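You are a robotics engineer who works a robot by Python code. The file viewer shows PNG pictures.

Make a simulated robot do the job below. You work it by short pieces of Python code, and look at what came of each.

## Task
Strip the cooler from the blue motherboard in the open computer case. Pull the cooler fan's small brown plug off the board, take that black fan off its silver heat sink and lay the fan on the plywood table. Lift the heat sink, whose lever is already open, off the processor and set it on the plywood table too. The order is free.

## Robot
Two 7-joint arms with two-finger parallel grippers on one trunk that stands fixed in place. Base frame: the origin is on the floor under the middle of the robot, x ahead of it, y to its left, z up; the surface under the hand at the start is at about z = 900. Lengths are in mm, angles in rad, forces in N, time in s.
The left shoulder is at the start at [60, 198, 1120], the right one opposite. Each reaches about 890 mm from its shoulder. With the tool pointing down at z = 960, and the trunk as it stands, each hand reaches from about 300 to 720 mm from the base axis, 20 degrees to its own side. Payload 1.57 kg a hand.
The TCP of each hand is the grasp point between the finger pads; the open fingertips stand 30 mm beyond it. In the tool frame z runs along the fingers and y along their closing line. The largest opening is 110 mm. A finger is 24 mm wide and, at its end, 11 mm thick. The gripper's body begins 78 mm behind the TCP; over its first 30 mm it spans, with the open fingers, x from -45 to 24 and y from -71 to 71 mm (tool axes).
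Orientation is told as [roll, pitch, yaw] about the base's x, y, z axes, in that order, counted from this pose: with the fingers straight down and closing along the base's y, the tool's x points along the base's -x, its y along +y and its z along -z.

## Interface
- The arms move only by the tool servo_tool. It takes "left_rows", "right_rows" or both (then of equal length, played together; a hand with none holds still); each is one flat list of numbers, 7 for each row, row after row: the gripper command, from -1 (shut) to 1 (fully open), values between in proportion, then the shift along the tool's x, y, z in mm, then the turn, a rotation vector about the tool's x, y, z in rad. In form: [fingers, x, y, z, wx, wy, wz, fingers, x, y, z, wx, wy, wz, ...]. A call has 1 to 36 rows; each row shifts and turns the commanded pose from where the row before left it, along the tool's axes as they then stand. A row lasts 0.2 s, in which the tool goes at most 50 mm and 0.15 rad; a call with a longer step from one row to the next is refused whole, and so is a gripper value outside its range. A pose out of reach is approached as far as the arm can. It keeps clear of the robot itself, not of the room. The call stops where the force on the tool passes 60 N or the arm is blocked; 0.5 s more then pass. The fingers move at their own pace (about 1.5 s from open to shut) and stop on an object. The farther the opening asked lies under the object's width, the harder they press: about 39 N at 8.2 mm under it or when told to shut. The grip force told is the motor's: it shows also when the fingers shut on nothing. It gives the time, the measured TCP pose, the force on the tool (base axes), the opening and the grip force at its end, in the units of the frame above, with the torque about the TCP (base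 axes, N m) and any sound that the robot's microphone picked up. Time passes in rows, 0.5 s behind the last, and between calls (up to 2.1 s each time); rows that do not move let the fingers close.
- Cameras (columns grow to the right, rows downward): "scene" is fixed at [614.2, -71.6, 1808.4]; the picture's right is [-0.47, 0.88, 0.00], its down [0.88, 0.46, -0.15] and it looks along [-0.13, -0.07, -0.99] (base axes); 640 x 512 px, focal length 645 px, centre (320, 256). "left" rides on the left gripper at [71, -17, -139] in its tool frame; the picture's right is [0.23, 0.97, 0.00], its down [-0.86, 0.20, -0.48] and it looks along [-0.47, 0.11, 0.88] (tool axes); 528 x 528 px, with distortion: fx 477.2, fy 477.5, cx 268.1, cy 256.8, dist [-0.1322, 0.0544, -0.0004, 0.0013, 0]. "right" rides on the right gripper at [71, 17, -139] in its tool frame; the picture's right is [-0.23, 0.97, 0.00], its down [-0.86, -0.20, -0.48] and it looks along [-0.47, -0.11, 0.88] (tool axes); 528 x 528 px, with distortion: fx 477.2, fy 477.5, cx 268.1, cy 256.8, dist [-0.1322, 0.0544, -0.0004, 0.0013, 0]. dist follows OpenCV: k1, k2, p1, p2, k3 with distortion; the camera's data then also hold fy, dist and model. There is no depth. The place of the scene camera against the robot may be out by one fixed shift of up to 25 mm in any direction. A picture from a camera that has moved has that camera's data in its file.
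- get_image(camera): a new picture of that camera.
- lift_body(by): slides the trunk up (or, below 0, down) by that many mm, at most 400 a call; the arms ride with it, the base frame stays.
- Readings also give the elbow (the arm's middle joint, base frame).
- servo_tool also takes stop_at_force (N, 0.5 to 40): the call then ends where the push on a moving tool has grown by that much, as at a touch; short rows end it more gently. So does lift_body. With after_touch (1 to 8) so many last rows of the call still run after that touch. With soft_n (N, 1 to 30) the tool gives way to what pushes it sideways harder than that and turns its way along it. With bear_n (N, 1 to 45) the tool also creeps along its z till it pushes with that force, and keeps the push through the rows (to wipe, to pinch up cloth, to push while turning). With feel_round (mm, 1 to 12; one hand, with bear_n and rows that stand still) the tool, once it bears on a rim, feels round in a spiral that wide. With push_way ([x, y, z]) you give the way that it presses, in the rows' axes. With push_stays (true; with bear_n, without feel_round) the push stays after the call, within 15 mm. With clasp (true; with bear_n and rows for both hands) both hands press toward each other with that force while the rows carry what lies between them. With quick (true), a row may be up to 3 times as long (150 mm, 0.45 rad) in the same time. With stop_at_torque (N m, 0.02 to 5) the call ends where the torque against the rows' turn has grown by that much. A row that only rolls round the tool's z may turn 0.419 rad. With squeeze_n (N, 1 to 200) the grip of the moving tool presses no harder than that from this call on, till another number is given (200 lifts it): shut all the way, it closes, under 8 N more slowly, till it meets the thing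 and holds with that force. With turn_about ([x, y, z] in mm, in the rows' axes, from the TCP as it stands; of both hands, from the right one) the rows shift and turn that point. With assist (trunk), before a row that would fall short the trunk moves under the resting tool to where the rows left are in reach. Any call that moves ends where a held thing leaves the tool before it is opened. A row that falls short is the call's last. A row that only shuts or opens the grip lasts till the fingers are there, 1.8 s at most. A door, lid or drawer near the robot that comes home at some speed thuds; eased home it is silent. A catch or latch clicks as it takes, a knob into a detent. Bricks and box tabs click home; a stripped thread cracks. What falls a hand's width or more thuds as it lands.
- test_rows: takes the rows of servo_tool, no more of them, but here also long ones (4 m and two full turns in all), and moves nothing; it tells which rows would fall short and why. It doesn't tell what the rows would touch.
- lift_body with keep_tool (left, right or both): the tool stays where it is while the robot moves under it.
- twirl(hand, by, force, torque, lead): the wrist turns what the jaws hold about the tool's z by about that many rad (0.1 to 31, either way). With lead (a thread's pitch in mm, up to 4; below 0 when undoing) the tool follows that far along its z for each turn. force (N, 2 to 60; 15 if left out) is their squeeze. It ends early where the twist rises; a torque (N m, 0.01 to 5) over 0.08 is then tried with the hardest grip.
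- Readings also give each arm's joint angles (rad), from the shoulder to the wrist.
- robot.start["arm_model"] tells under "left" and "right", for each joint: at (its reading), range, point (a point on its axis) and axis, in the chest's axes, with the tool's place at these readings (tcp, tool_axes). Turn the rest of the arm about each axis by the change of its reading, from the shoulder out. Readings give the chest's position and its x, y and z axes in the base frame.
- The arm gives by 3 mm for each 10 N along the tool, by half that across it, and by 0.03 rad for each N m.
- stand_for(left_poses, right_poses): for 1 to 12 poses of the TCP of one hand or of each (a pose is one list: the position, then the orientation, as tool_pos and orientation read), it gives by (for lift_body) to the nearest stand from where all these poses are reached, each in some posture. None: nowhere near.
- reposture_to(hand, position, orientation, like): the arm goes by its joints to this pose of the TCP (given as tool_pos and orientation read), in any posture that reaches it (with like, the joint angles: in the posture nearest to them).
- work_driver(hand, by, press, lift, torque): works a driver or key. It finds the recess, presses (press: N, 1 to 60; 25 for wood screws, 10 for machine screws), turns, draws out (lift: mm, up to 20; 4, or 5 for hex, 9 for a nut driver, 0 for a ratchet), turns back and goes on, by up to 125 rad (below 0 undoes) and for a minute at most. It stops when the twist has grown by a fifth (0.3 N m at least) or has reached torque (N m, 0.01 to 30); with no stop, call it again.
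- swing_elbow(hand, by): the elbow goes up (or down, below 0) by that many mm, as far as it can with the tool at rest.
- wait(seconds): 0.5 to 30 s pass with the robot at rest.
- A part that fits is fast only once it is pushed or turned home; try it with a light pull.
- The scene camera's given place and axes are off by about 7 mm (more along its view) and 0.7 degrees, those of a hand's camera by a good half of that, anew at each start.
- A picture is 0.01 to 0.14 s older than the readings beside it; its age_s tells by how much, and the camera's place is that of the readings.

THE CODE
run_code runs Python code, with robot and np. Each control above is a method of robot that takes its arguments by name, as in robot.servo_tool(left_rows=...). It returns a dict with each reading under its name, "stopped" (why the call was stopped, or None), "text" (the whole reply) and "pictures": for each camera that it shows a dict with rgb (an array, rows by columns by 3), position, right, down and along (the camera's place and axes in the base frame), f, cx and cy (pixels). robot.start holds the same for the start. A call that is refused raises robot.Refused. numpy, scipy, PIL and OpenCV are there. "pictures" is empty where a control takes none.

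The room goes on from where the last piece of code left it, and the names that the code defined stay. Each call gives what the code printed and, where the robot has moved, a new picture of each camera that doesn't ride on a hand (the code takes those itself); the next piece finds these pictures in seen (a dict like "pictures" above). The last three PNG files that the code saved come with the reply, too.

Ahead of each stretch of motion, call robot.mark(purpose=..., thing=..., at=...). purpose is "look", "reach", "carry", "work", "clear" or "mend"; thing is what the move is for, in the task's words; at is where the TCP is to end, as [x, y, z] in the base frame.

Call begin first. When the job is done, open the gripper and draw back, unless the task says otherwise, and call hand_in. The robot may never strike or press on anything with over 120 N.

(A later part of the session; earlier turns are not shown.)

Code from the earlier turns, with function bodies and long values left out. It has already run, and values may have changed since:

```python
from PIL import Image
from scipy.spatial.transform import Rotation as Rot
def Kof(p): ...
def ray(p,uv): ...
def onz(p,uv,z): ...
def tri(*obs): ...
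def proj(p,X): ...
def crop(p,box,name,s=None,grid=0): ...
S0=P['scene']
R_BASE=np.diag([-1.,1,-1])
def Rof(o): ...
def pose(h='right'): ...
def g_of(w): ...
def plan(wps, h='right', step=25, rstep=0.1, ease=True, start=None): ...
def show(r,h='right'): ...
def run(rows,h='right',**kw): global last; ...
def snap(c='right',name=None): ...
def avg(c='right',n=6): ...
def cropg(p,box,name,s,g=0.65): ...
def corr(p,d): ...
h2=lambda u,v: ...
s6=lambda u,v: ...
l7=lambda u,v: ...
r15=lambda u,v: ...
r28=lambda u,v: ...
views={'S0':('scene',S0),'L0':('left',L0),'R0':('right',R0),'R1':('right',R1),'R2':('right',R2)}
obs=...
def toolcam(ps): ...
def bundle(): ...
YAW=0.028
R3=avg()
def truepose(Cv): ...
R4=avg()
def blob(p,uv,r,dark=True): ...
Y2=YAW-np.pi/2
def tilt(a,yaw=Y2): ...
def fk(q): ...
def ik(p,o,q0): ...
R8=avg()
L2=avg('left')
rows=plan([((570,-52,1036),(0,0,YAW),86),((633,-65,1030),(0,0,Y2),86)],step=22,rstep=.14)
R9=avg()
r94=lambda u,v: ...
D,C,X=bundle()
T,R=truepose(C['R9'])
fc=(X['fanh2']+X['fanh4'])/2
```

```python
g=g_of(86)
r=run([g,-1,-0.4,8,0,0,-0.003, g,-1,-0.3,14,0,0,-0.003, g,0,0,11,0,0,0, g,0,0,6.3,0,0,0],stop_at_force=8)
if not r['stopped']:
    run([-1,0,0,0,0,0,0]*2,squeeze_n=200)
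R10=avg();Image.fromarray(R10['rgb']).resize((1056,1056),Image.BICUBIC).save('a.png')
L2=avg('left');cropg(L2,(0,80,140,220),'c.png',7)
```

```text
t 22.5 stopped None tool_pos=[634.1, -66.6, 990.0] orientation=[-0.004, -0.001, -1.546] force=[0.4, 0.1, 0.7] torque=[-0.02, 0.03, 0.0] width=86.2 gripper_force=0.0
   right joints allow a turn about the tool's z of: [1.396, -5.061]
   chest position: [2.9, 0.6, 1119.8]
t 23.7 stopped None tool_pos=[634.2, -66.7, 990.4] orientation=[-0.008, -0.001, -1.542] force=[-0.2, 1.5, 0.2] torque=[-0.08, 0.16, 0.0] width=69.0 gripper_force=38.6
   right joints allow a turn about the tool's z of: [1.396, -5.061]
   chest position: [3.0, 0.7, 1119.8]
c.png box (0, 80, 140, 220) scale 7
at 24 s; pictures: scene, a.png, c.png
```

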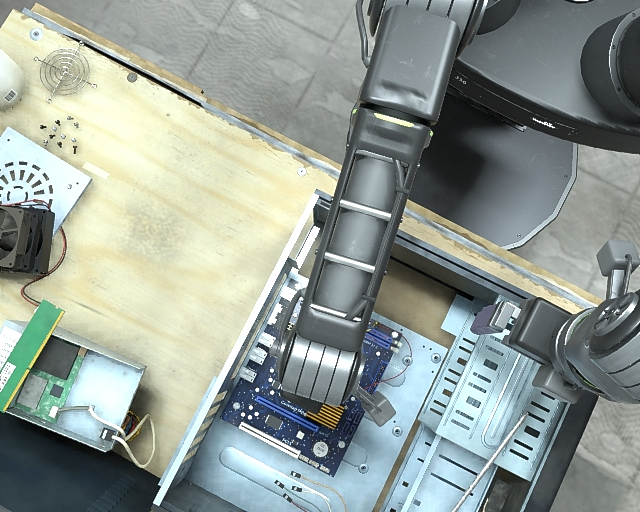

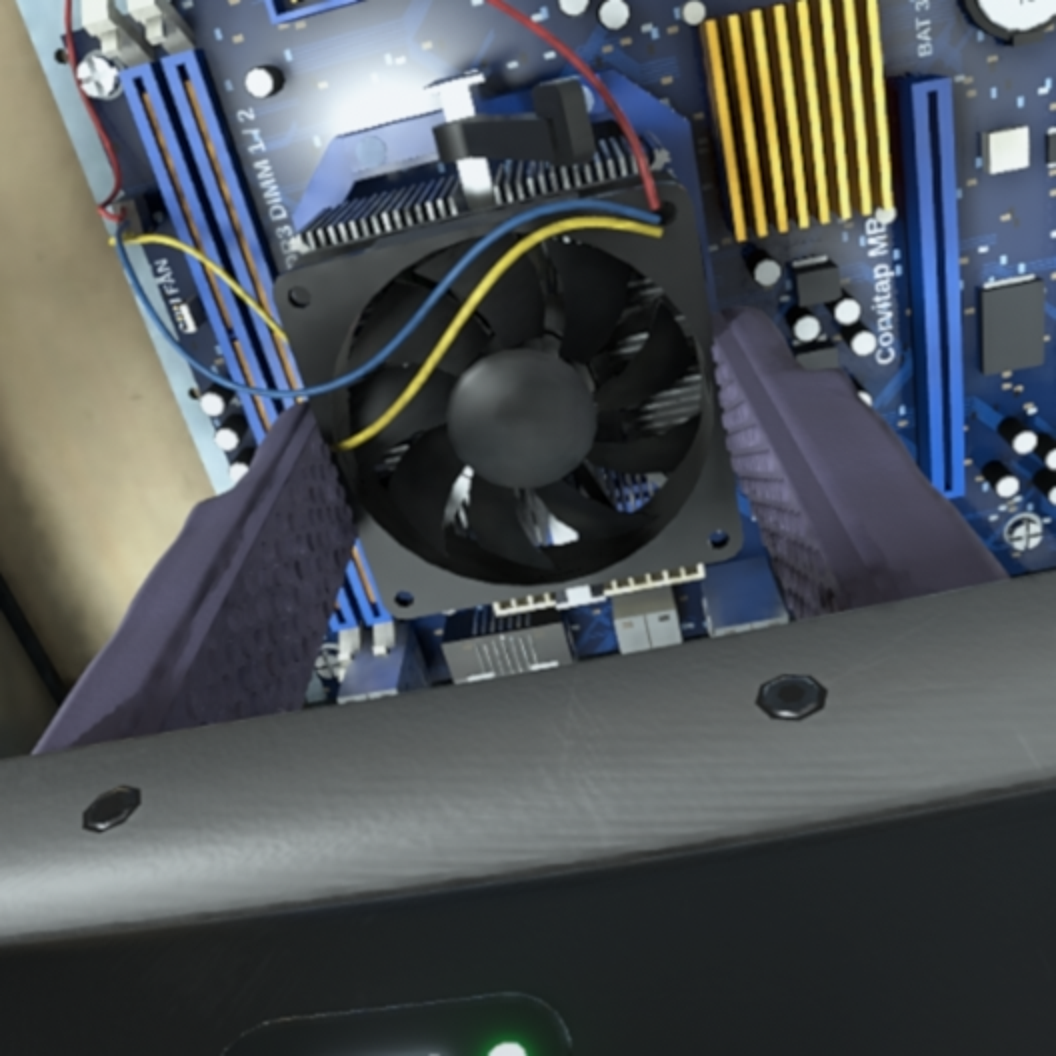

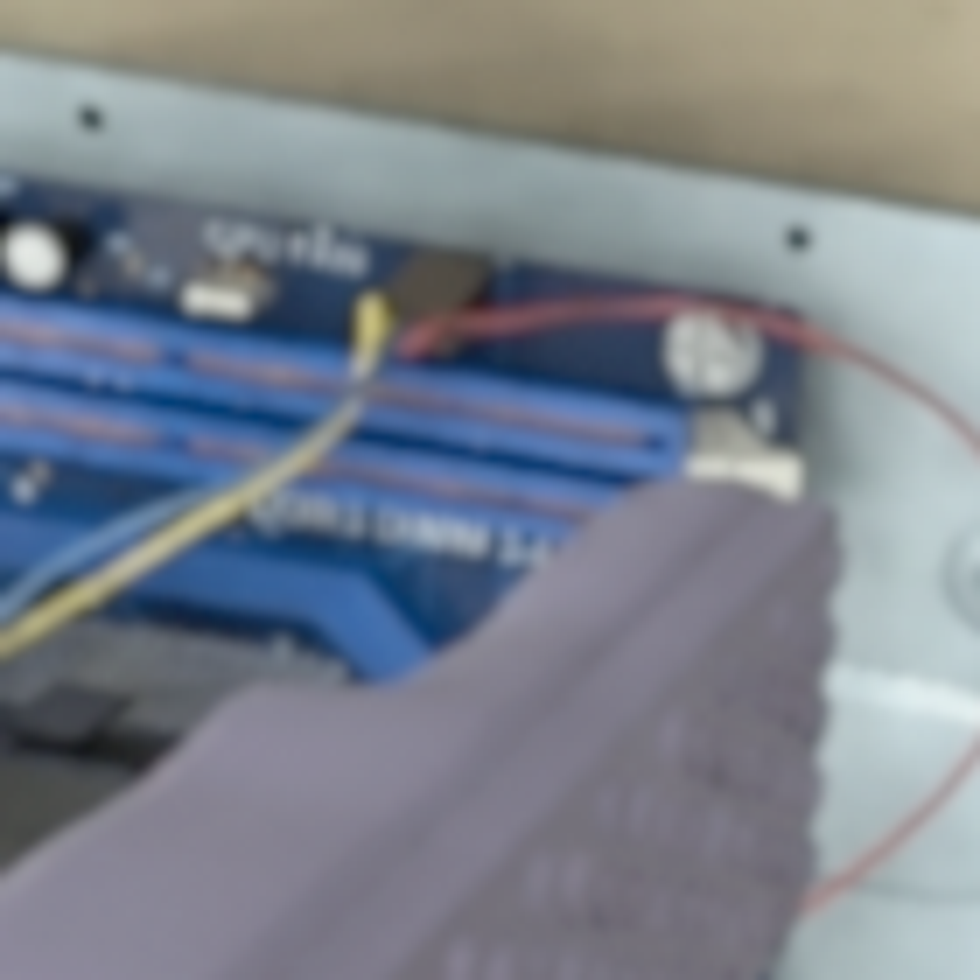

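```python
robot.mark(purpose='work',thing="the black fan",at=[634,-66,1018])
rows=[]
for dz in[2,3,3,4,5,6,5]: rows+=[-1,0,0,-dz,0,0,0]
run(rows,stop_at_force=35)
R11=avg();Image.fromarray(R11['rgb']).resize((1056,1056),Image.BICUBIC).save('a.png')
L2=avg('left');cropg(L2,(0,80,140,220),'c.png',7)
```

```text
t 25.5 stopped None tool_pos=[634.0, -66.7, 1019.2] orientation=[0.0, 0.003, -1.541] force=[0.1, -0.7, -0.8] torque=[0.01, 0.02, -0.01] width=69.0 gripper_force=39.5
   right joints allow a turn about the tool's z of: [1.396, -4.887]
   chest position: [2.8, 0.6, 1119.8]
   heard: pop
c.png box (0, 80, 140, 220) scale 7
at 26 s; pictures: scene, a.png, c.png
```

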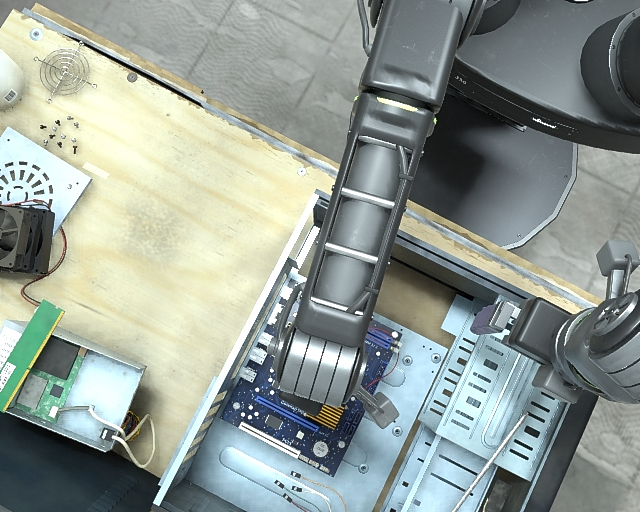

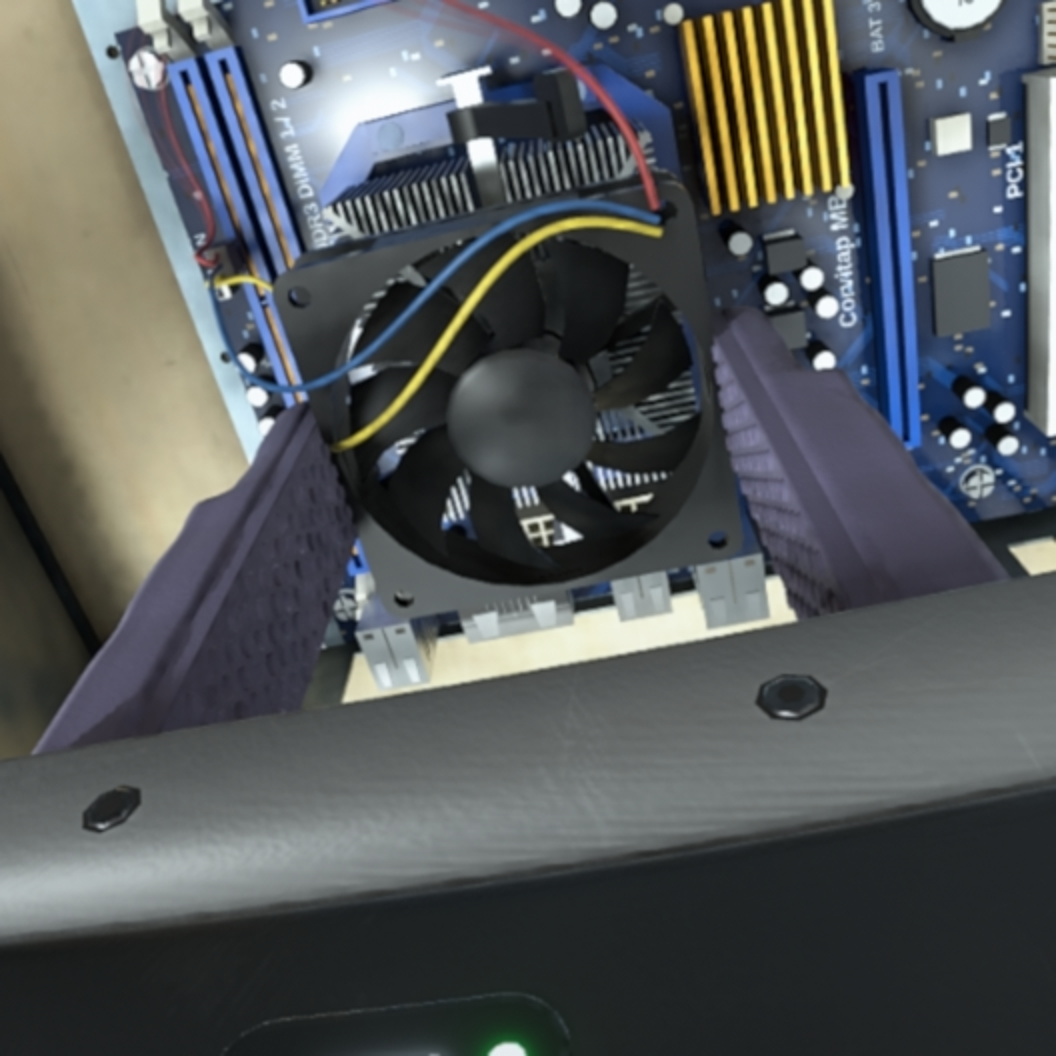

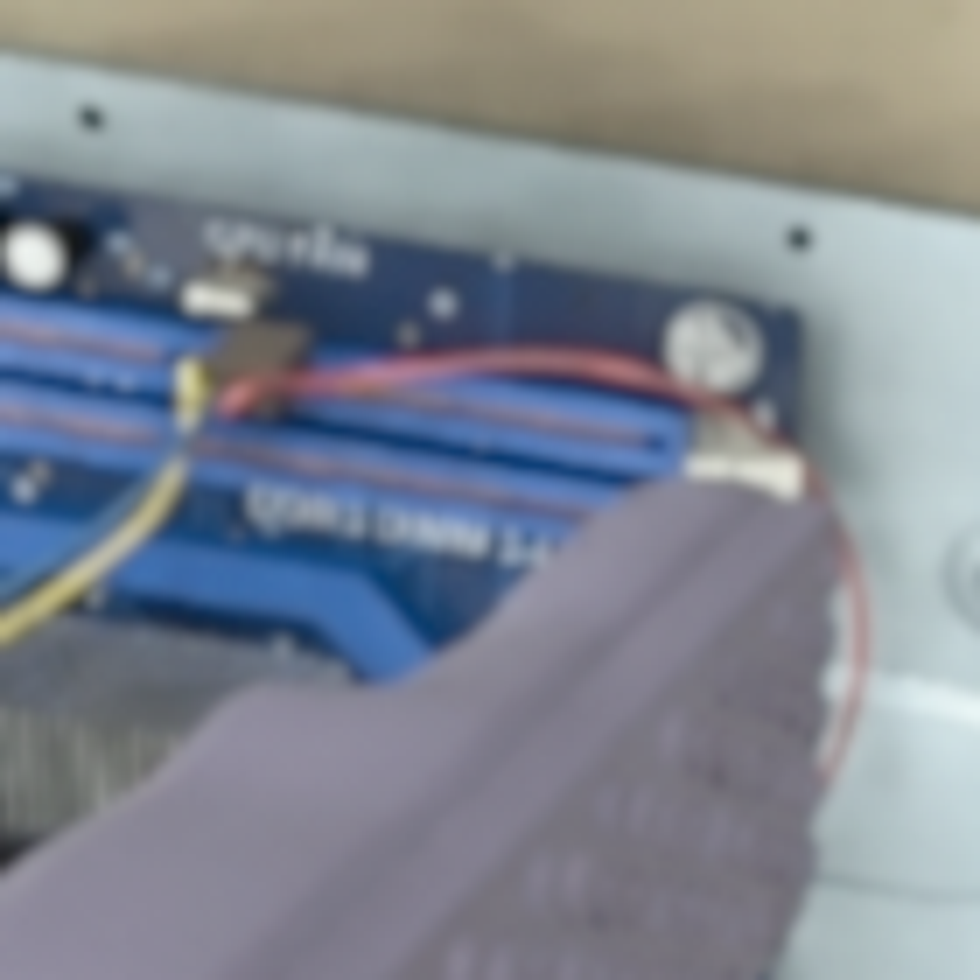

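```python
C11=corr(R11,D['right']);CL=corr(L2,D['left'])
print('plug',tri((C11,h2(216,266)),(CL,l7(250,360))))
up=[((605,-72,1075),tilt(.07),0),((580,-82,1150),tilt(.21),0),((565,-100,1215),tilt(.32),0)]
over=[((545,-310,1215),tilt(.30),0),((535,-360,1120),tilt(.12),0),((530,-370,1040),tilt(0),0),((530,-370,945),tilt(0),0)]
t=robot.test_rows(right_rows=plan(up+over,step=35))['text'];print(t)
if 'every row' in t:
    robot.mark(purpose='carry',thing="the black fan",at=[530,-370,932])
    run(plan(up,step=20))
    R12=avg();Image.fromarray(R12['rgb']).resize((1056,1056),Image.BICUBIC).save('a.png')
```

```text
plug (array([564.7, -36. , 933.6]), [0.1, 0.1])
every row is in reach
t 29.2 stopped None tool_pos=[566.5, -98.6, 1215.1] orientation=[0.313, -0.012, -1.541] force=[-0.8, 0.6, -1.0] torque=[-0.02, 0.0, 0.0] width=69.0 gripper_force=39.1
   right joints allow a turn about the tool's z of: [1.571, -5.061]
   chest position: [2.5, 0.4, 1119.8]
   heard: click
at 30 s; pictures: scene, a.png
```

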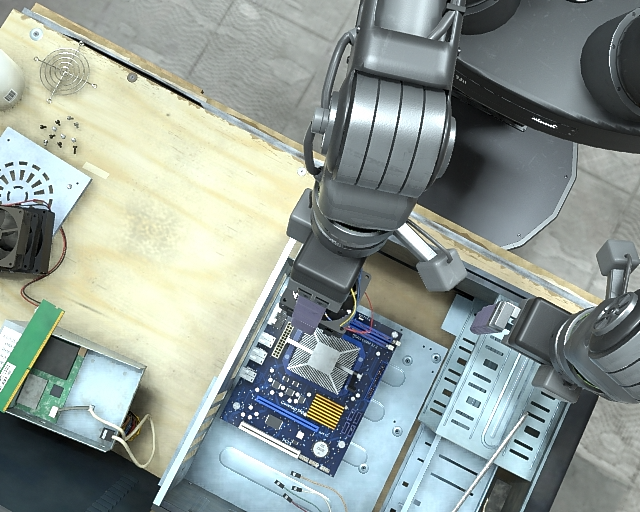

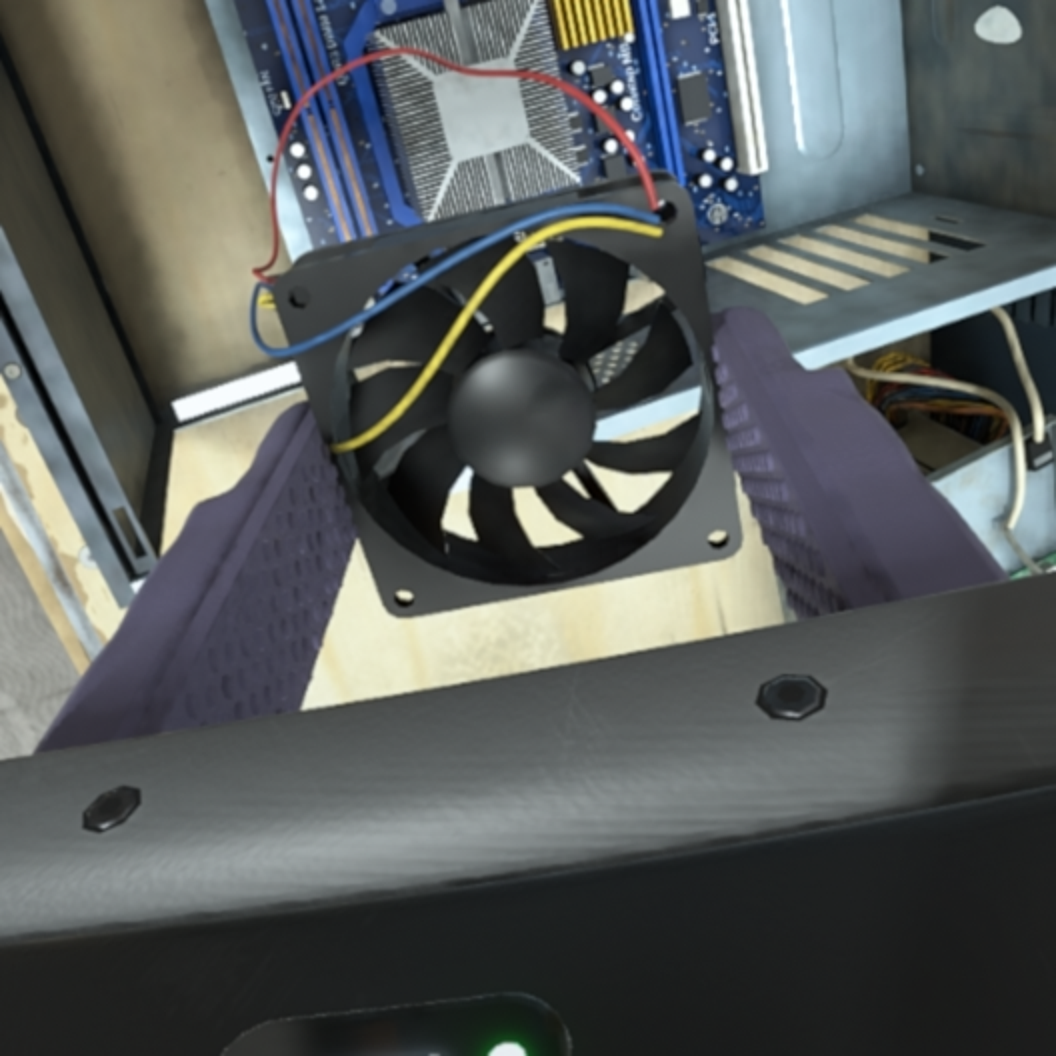

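```python
S2=avg('scene');crop(S2,(240,280,440,440),'a.png',6)
L3=avg('left');cropg(L3,(0,40,160,330),'c.png',4)
cropg(R12,(100,100,190,200),'b.png',10)
CS=C['S0']
for n,uv,z in [('psu corner',(92,178),900),('psu2',(55,232),900),('wire',(66,245),905),('box',(145,367),935),('box2',(60,330),935),('tape',(108,176),900),('screws',(76,150),900),('edge',(250,128),900),('case foot',(262,300),1070)]:
    print(n,onz(CS,uv,z).round(0))
```

```text
a.png box (240, 280, 440, 440) scale 6
c.png box (0, 40, 160, 330) scale 4
b.png box (100, 100, 190, 200) scale 10
psu corner [ 566. -488.  900.]
psu2 [ 661. -494.  900.]
wire [ 669. -468.  905.]
box [ 760. -272.  935.]
box2 [ 773. -400.  935.]
tape [ 552. -469.  900.]
screws [ 540. -531.  900.]
edge [ 388. -320.  900.]
case foot [ 607. -160. 1070.]
at 30 s; pictures: a.png, c.png, b.png
```

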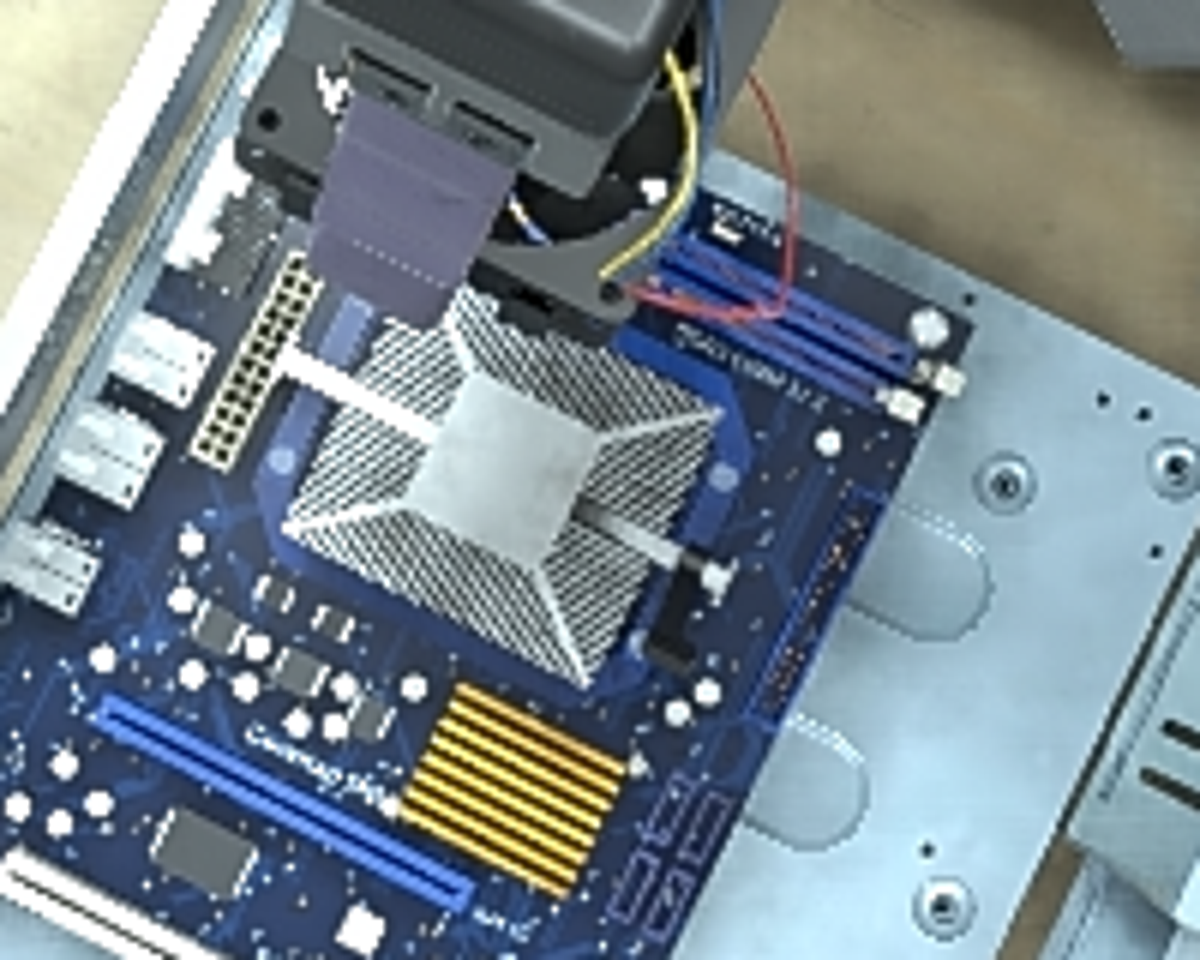

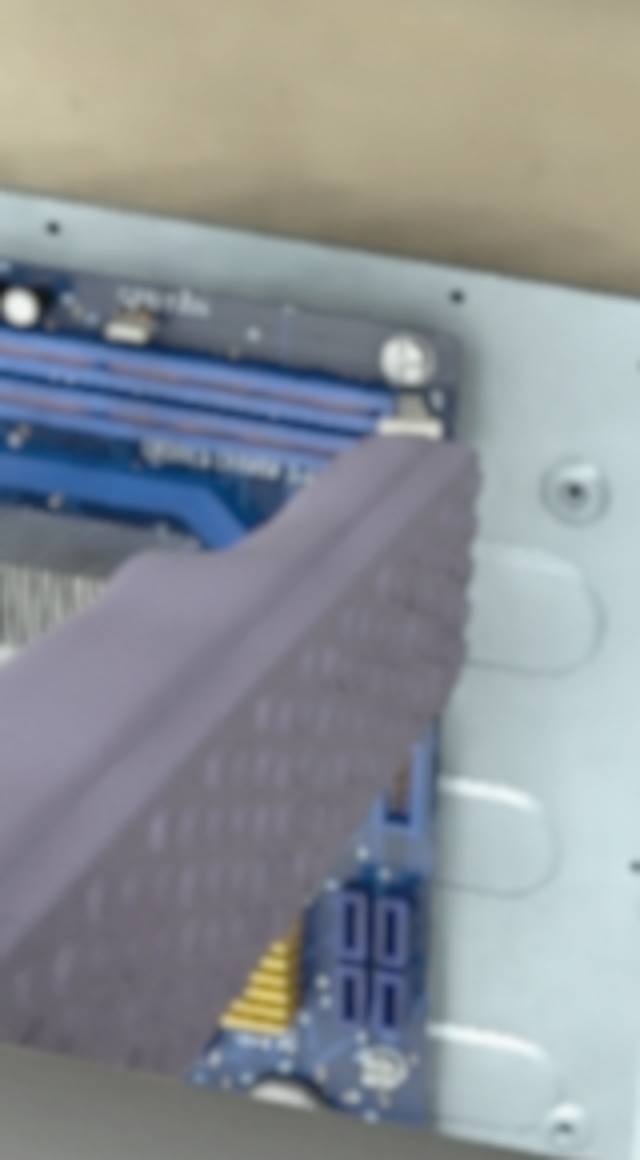

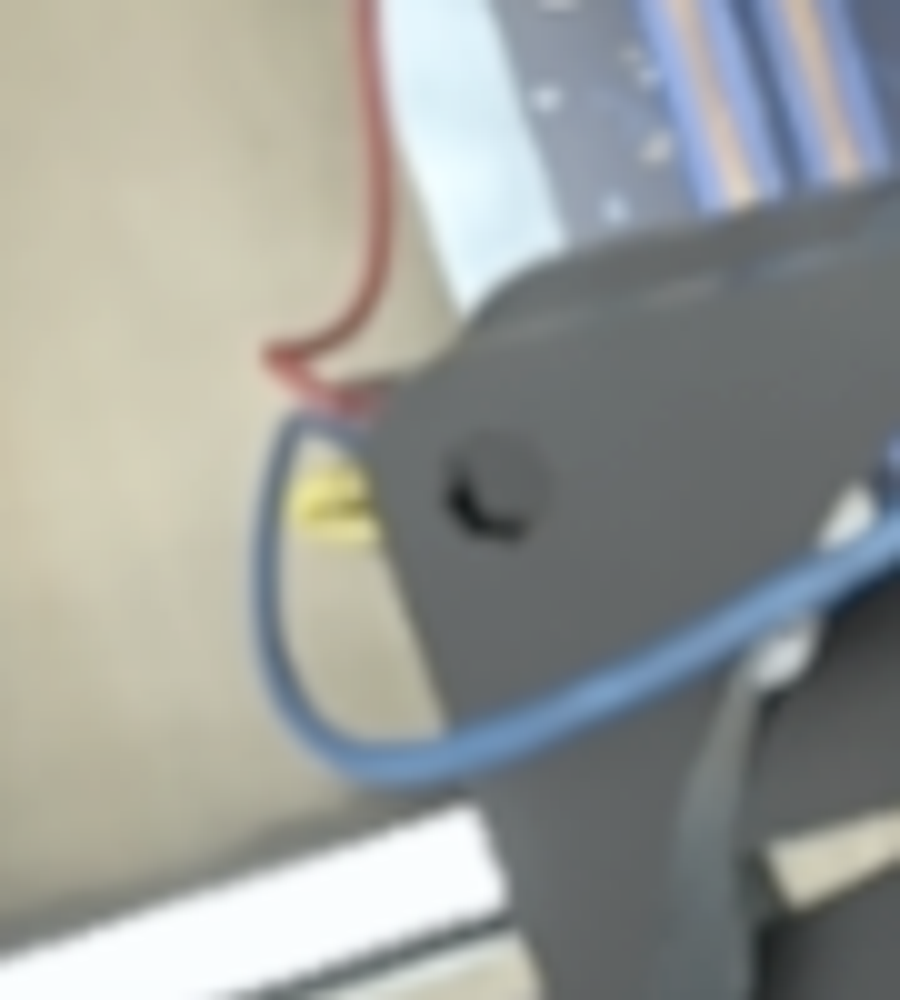

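```python
def tile(items,name,s):
    ims=[Image.fromarray(p['rgb']).crop(b).resize(((b[2]-b[0])*s,(b[3]-b[1])*s),Image.BICUBIC) for p,b in items]
    W=sum(i.size[0] for i in ims);H=max(i.size[1] for i in ims);o=Image.new('RGB',(W,H));x=0
    for i in ims: o.paste(i,(x,0));x+=i.size[0]
    o.save(name)
tile([(S0,(375,325,415,365)),(S2,(375,325,415,365))],'a.png',16)
tile([(R3,(370,175,445,250)),(R4,(378,188,453,263)),(R8,(310,155,385,230))],'b.png',7)
tile([(R9,(60,0,140,60)),(R10,(30,0,110,60)),(R11,(50,0,130,60))],'c.png',7)
```

```text
at 30 s; pictures: a.png, b.png, c.png
```

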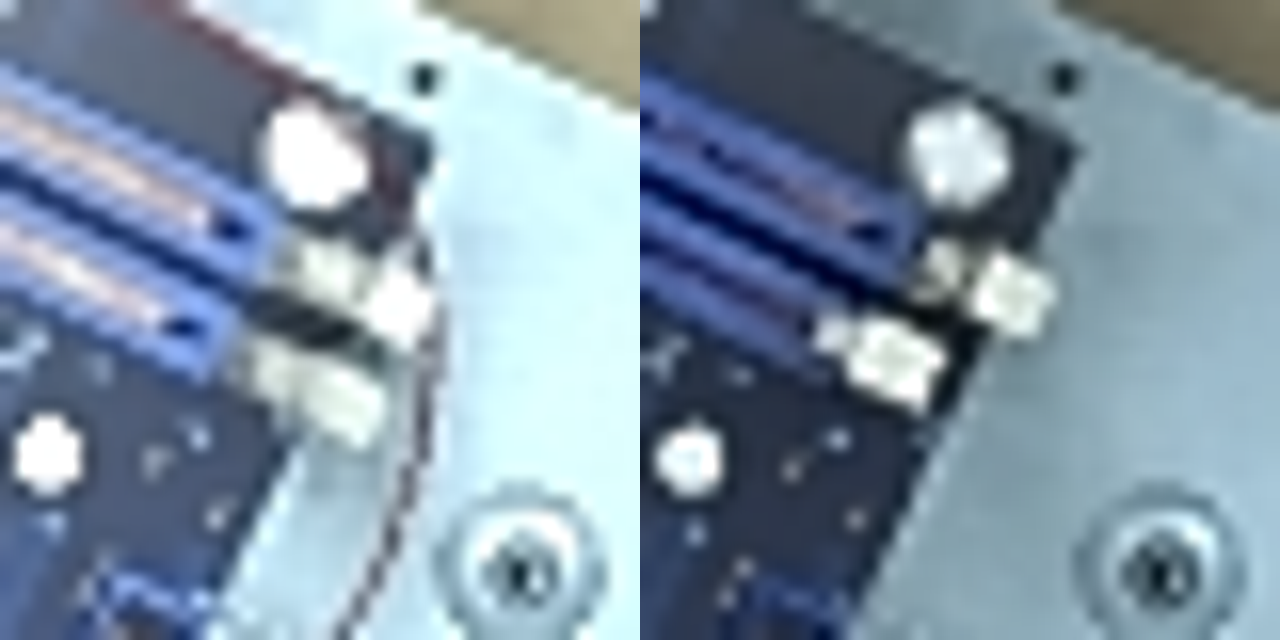

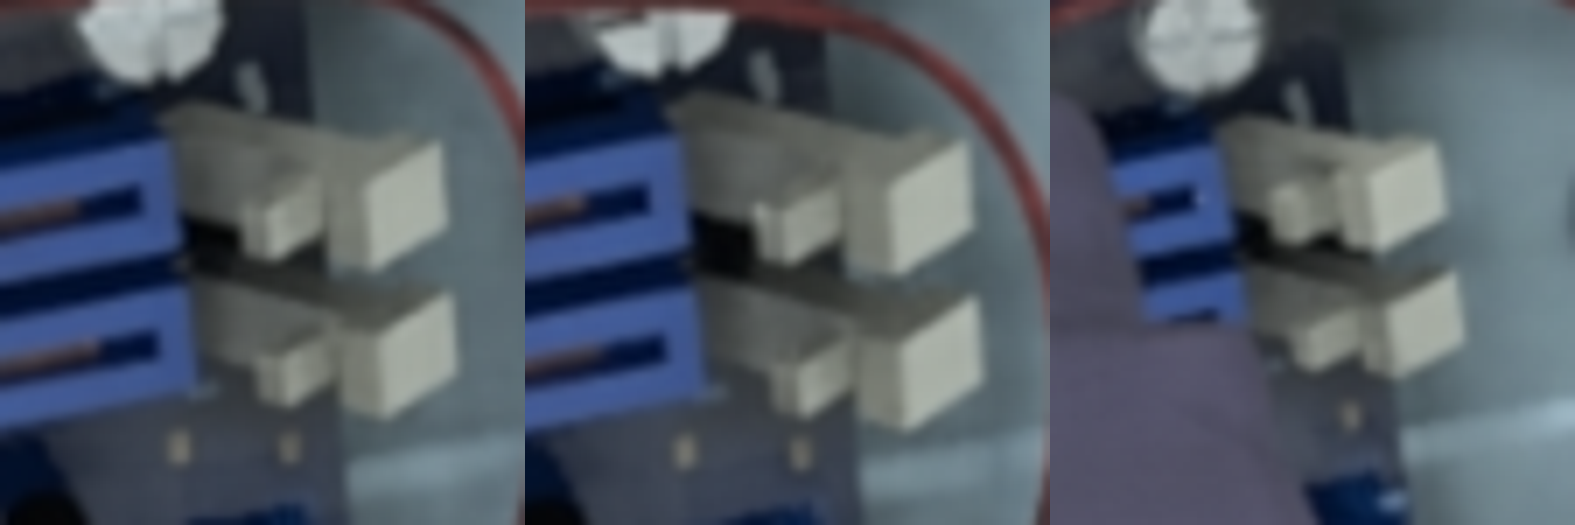

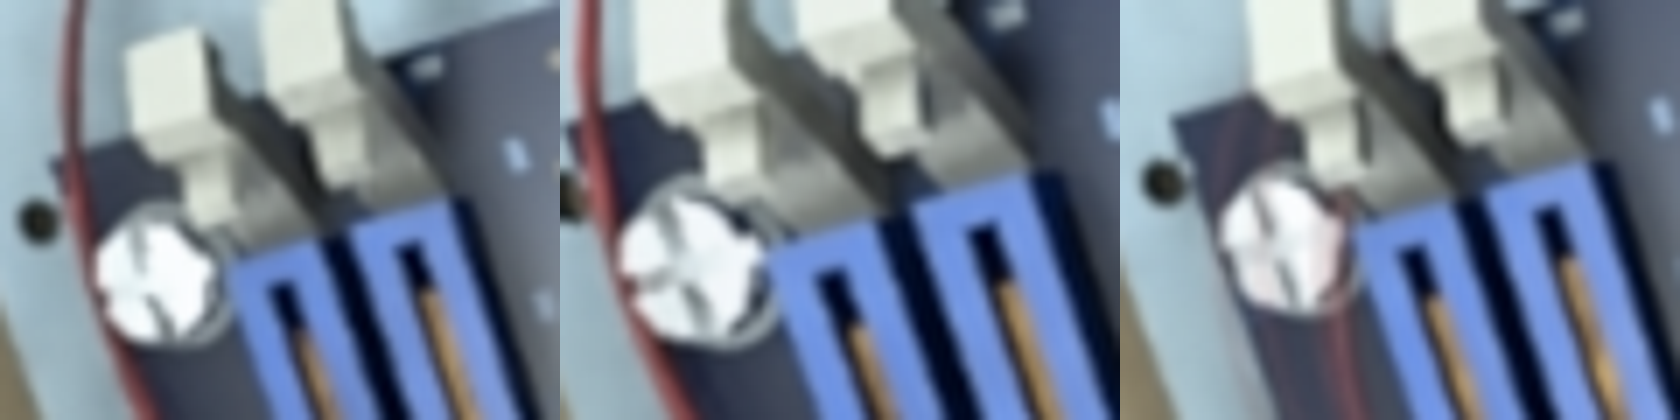

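```python
over=[((535,-290,1215),tilt(.28),0),((510,-345,1130),tilt(.1),0),((497,-355,1060),tilt(0),0),((497,-357,1000),tilt(0),0)]
rows=plan(over,step=27)
t=robot.test_rows(right_rows=rows)['text'];print(t,len(rows)//7)
if 'every row' in t:
    run(rows)
    R13=avg();Image.fromarray(R13['rgb']).resize((1056,1056),Image.BICUBIC).save('a.png')
    S3=avg('scene');crop(S3,(240,280,440,440),'b.png',6)
```

```text
every row is in reach 20
t 34.8 stopped None tool_pos=[496.7, -356.9, 999.3] orientation=[0.005, 0.0, -1.551] force=[0.0, 0.8, -0.4] torque=[0.0, -0.01, 0.0] width=69.0 gripper_force=39.4
   right joints allow a turn about the tool's z of: [2.443, -4.538]
   chest position: [1.9, -0.4, 1121.1]
b.png box (240, 280, 440, 440) scale 6
at 35 s; pictures: scene, a.png, b.png
```

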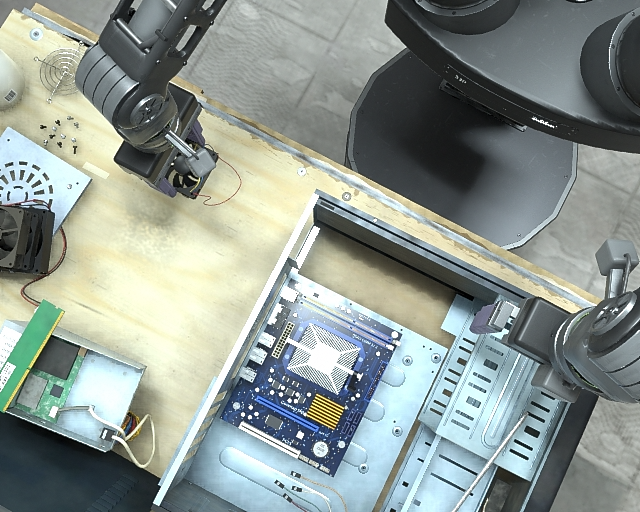

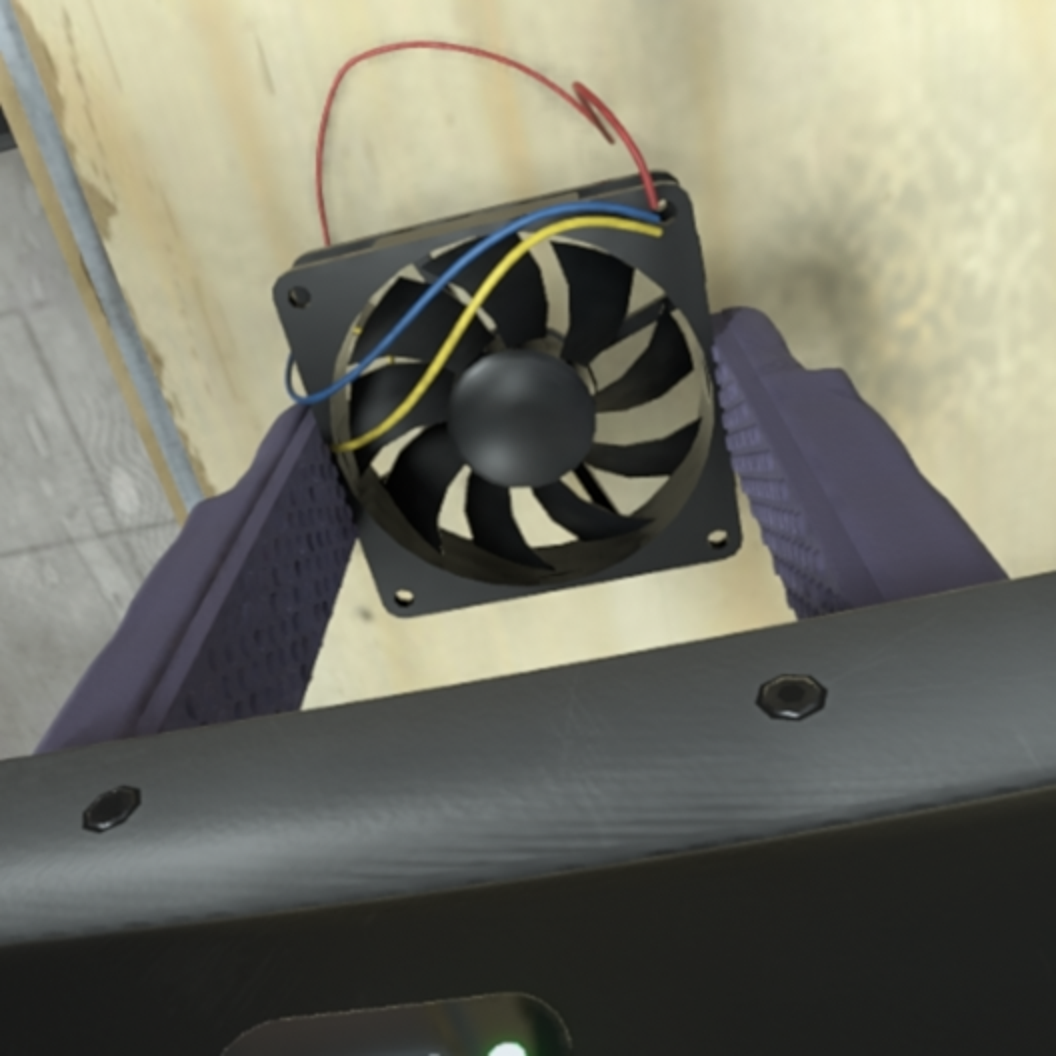

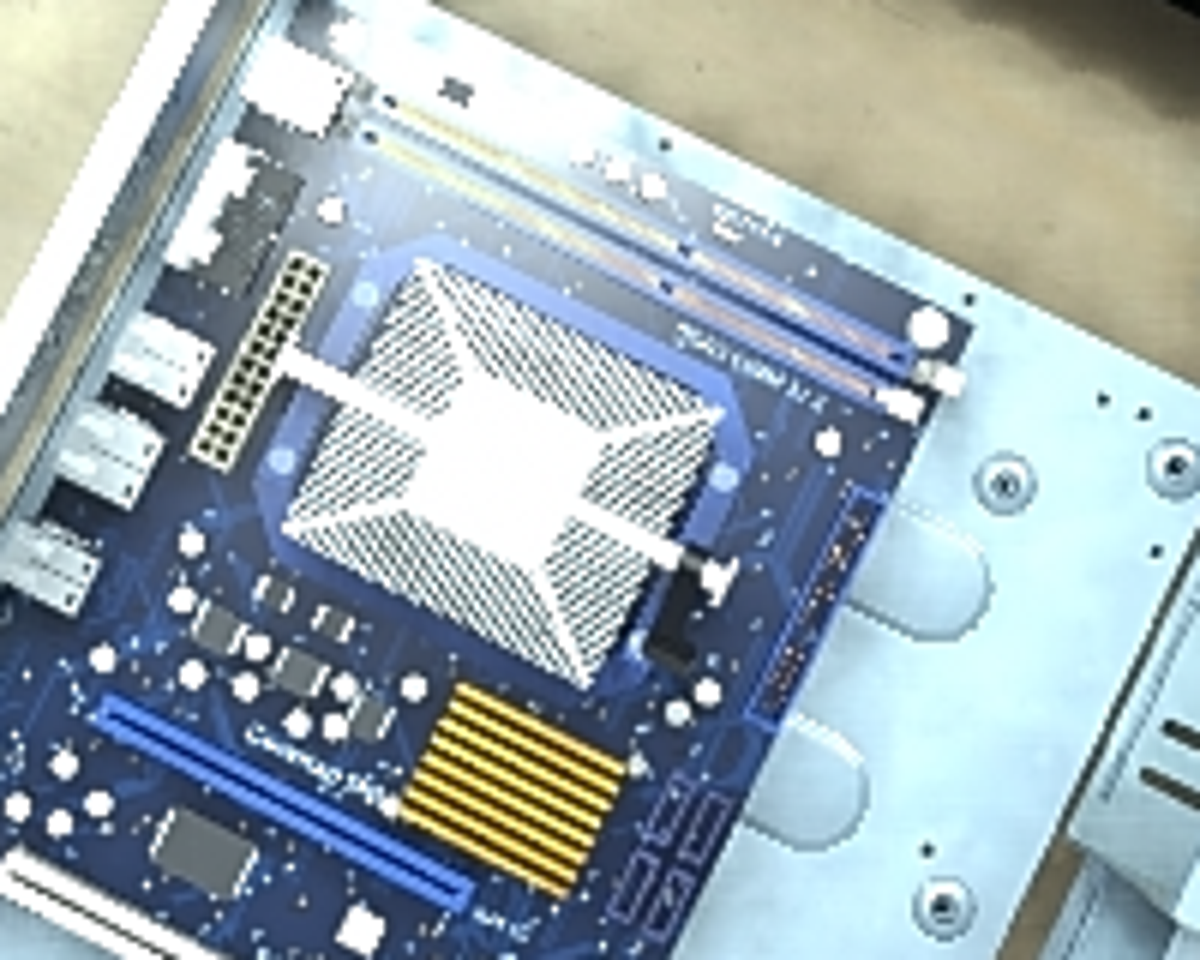

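```python
run(plan([((540,-380,950),tilt(0),0)],step=16))
R14=avg();Image.fromarray(R14['rgb']).resize((1056,1056),Image.BICUBIC).save('a.png')
S4=avg('scene');crop(S4,(100,130,260,260),'b.png',7)
```

```text
t 36.4 stopped None tool_pos=[539.4, -379.5, 950.0] orientation=[0.0, 0.0, -1.541] force=[1.0, -0.5, -1.3] torque=[-0.04, 0.0, 0.03] width=69.0 gripper_force=39.0
   right joints allow a turn about the tool's z of: [2.443, -4.538]
   chest position: [2.2, -0.5, 1121.1]
b.png box (100, 130, 260, 260) scale 7
at 37 s; pictures: scene, a.png, b.png
```

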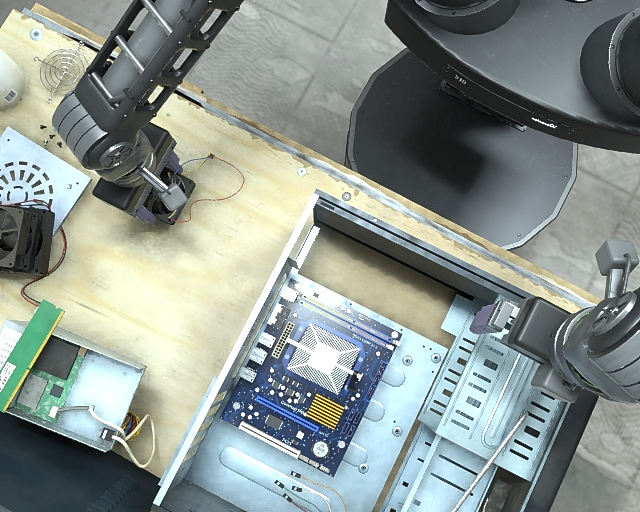

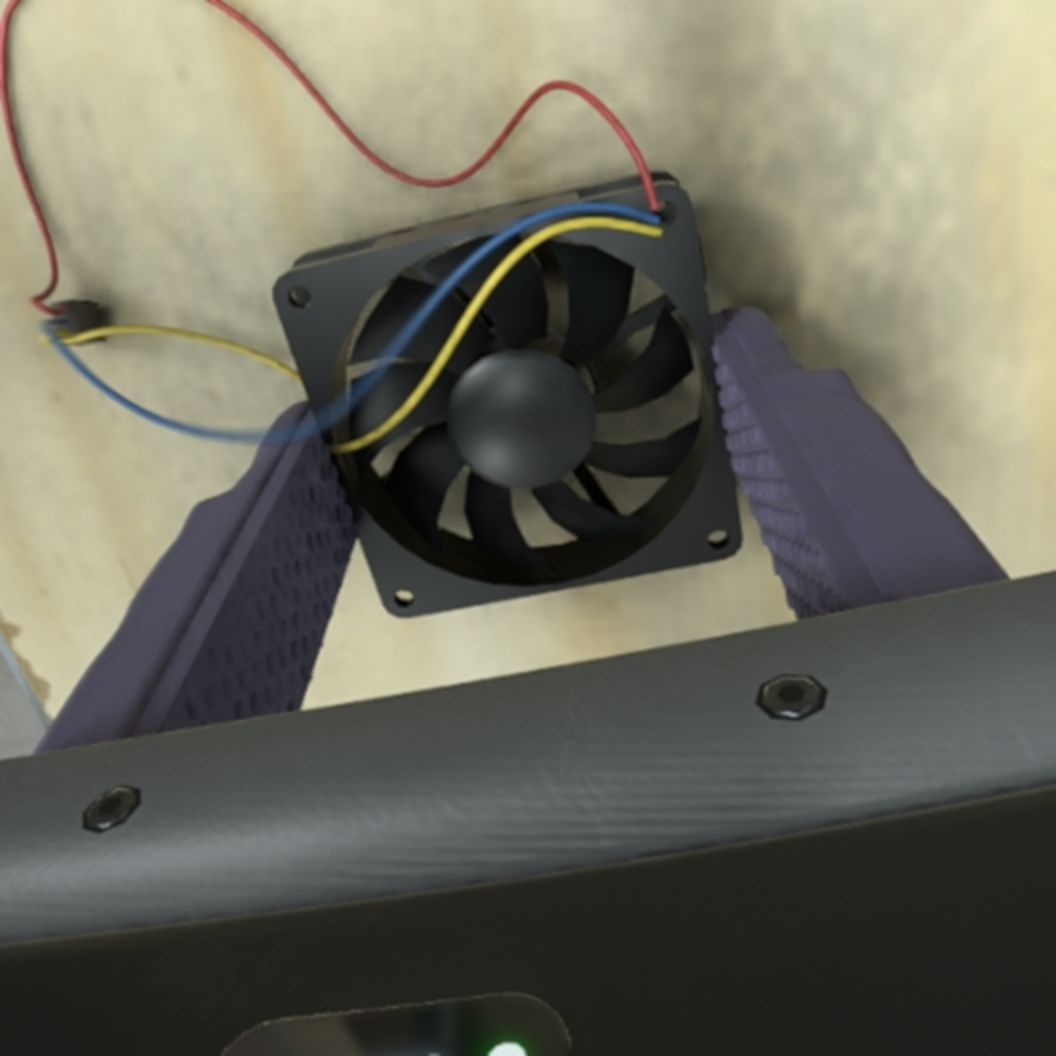

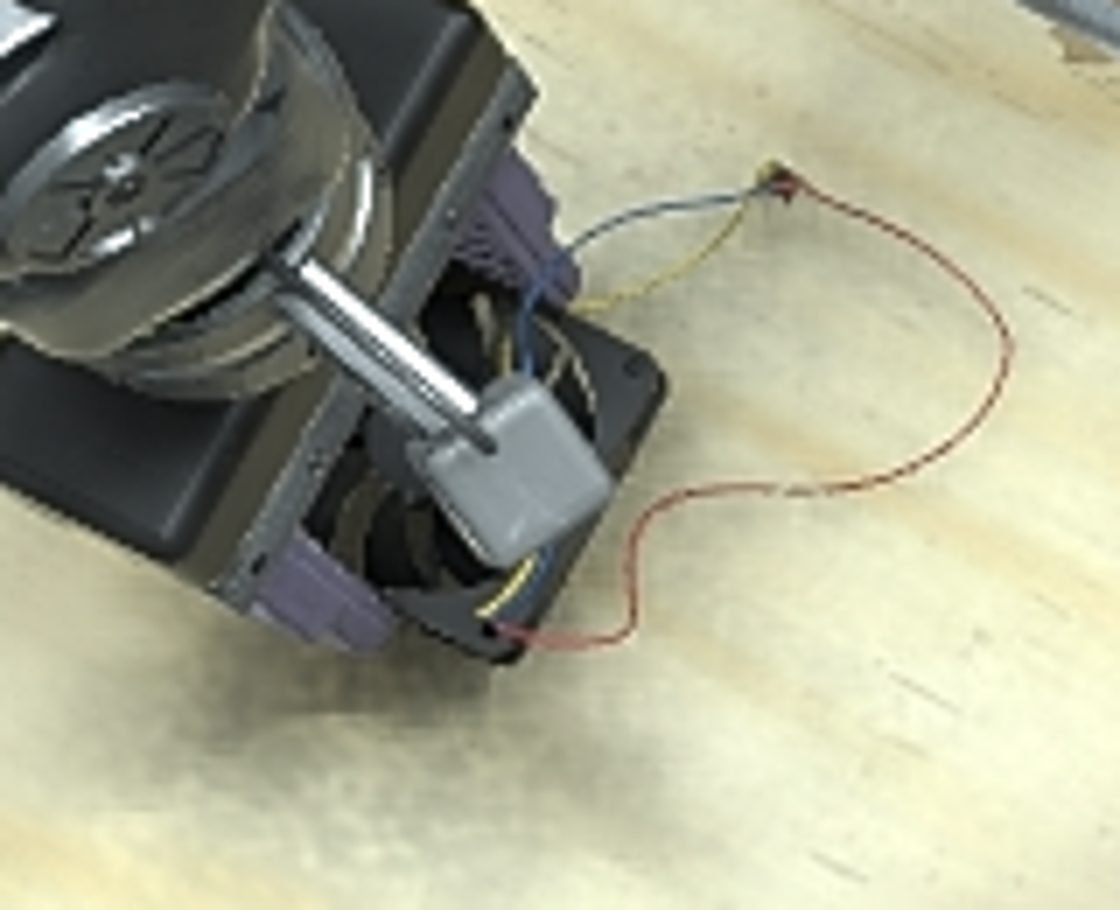

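```python
rows=[-1,-1.5,0,5,0,0,0, -1,-1.5,0,5,0,0,0, -1,-0.5,0,3,0,0,0]+[-1,0,0,2,0,0,0]*6
run(rows,stop_at_force=4)
R15=avg();Image.fromarray(R15['rgb']).resize((1056,1056),Image.BICUBIC).save('a.png')
# latch geometry from earlier pictures
r37=lambda u,v:(370+u/7-.5,175+v/7-.5)
r87=lambda u,v:(310+(u-1050)/7-.5,155+v/7-.5)
r97=lambda u,v:(60+u/7-.5,v/7-.5)
print('L1 top inner near',tri((C['R3'],r37(362,185)),(C['R8'],r87(1366,177)),(C['R9'],r97(136,136))))
print('L1 top inner far',tri((C['R3'],r37(372,272)),(C['R8'],r87(1377,253)),(C['R9'],r97(213,113))))
print('L1 top outer near',tri((C['R3'],r37(440,140)),(C['R8'],r87(1436,140)),(C['R9'],r97(125,48))))
print('L2 top inner far',tri((C['R3'],r37(385,420)),(C['R8'],r87(1395,378)),(C['R9'],r97(350,70))))
print('L2 top inner near',tri((C['R3'],r37(374,340)),(C['R8'],r87(1384,308)),(C['R9'],r97(270,93))))
sA=lambda u,v:(375+u/16-.5,325+v/16-.5)
print('open L2',onz(CS,sA(345,412),937),'open L1',onz(CS,sA(1012-640,293),937),'shut',onz(CS,sA(895-640,360),941))
```

```text
t 39.2 stopped stopped in row 6 (right hand): the force on the tool changed by as much as was asked; the commanded pose now lies on the row's line, as far along as the tool got tool_pos=[538.5, -383.7, 936.1] orientation=[0.0, 0.0, -1.541] force=[-0.2, 0.1, 1.3] torque=[0.02, 0.01, 0.02] width=69.0 gripper_force=39.2
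   right joints allow a turn about the tool's z of: [2.443, -4.538]
   chest position: [2.1, -0.4, 1121.1]
   stopped in row 6 (right hand): the force on the tool changed by as much as was asked; the commanded pose now lies on the row's line, as far along as the tool got
L1 top inner near (array([565.3,  16.6, 934.6]), [0.2, 0.3, 0.1])
L1 top inner far (array([570.7,  16.8, 934.6]), [0.3, 0.3, 0.2])
L1 top outer near (array([565. ,  22.1, 930.8]), [0.2, 0.2, 0.1])
L2 top inner far (array([580.3,  17.1, 934.4]), [0.2, 0.1, 0.2])
L2 top inner near (array([574.9,  16.8, 934.7]), [0.2, 0.2, 0.0])
open L2 [577.74053823  19.18420929 937.        ] open L1 [567.69956219  16.57949657 937.        ] shut [577.68345553  10.00742884 941.        ]
at 39 s; pictures: scene, a.png
```

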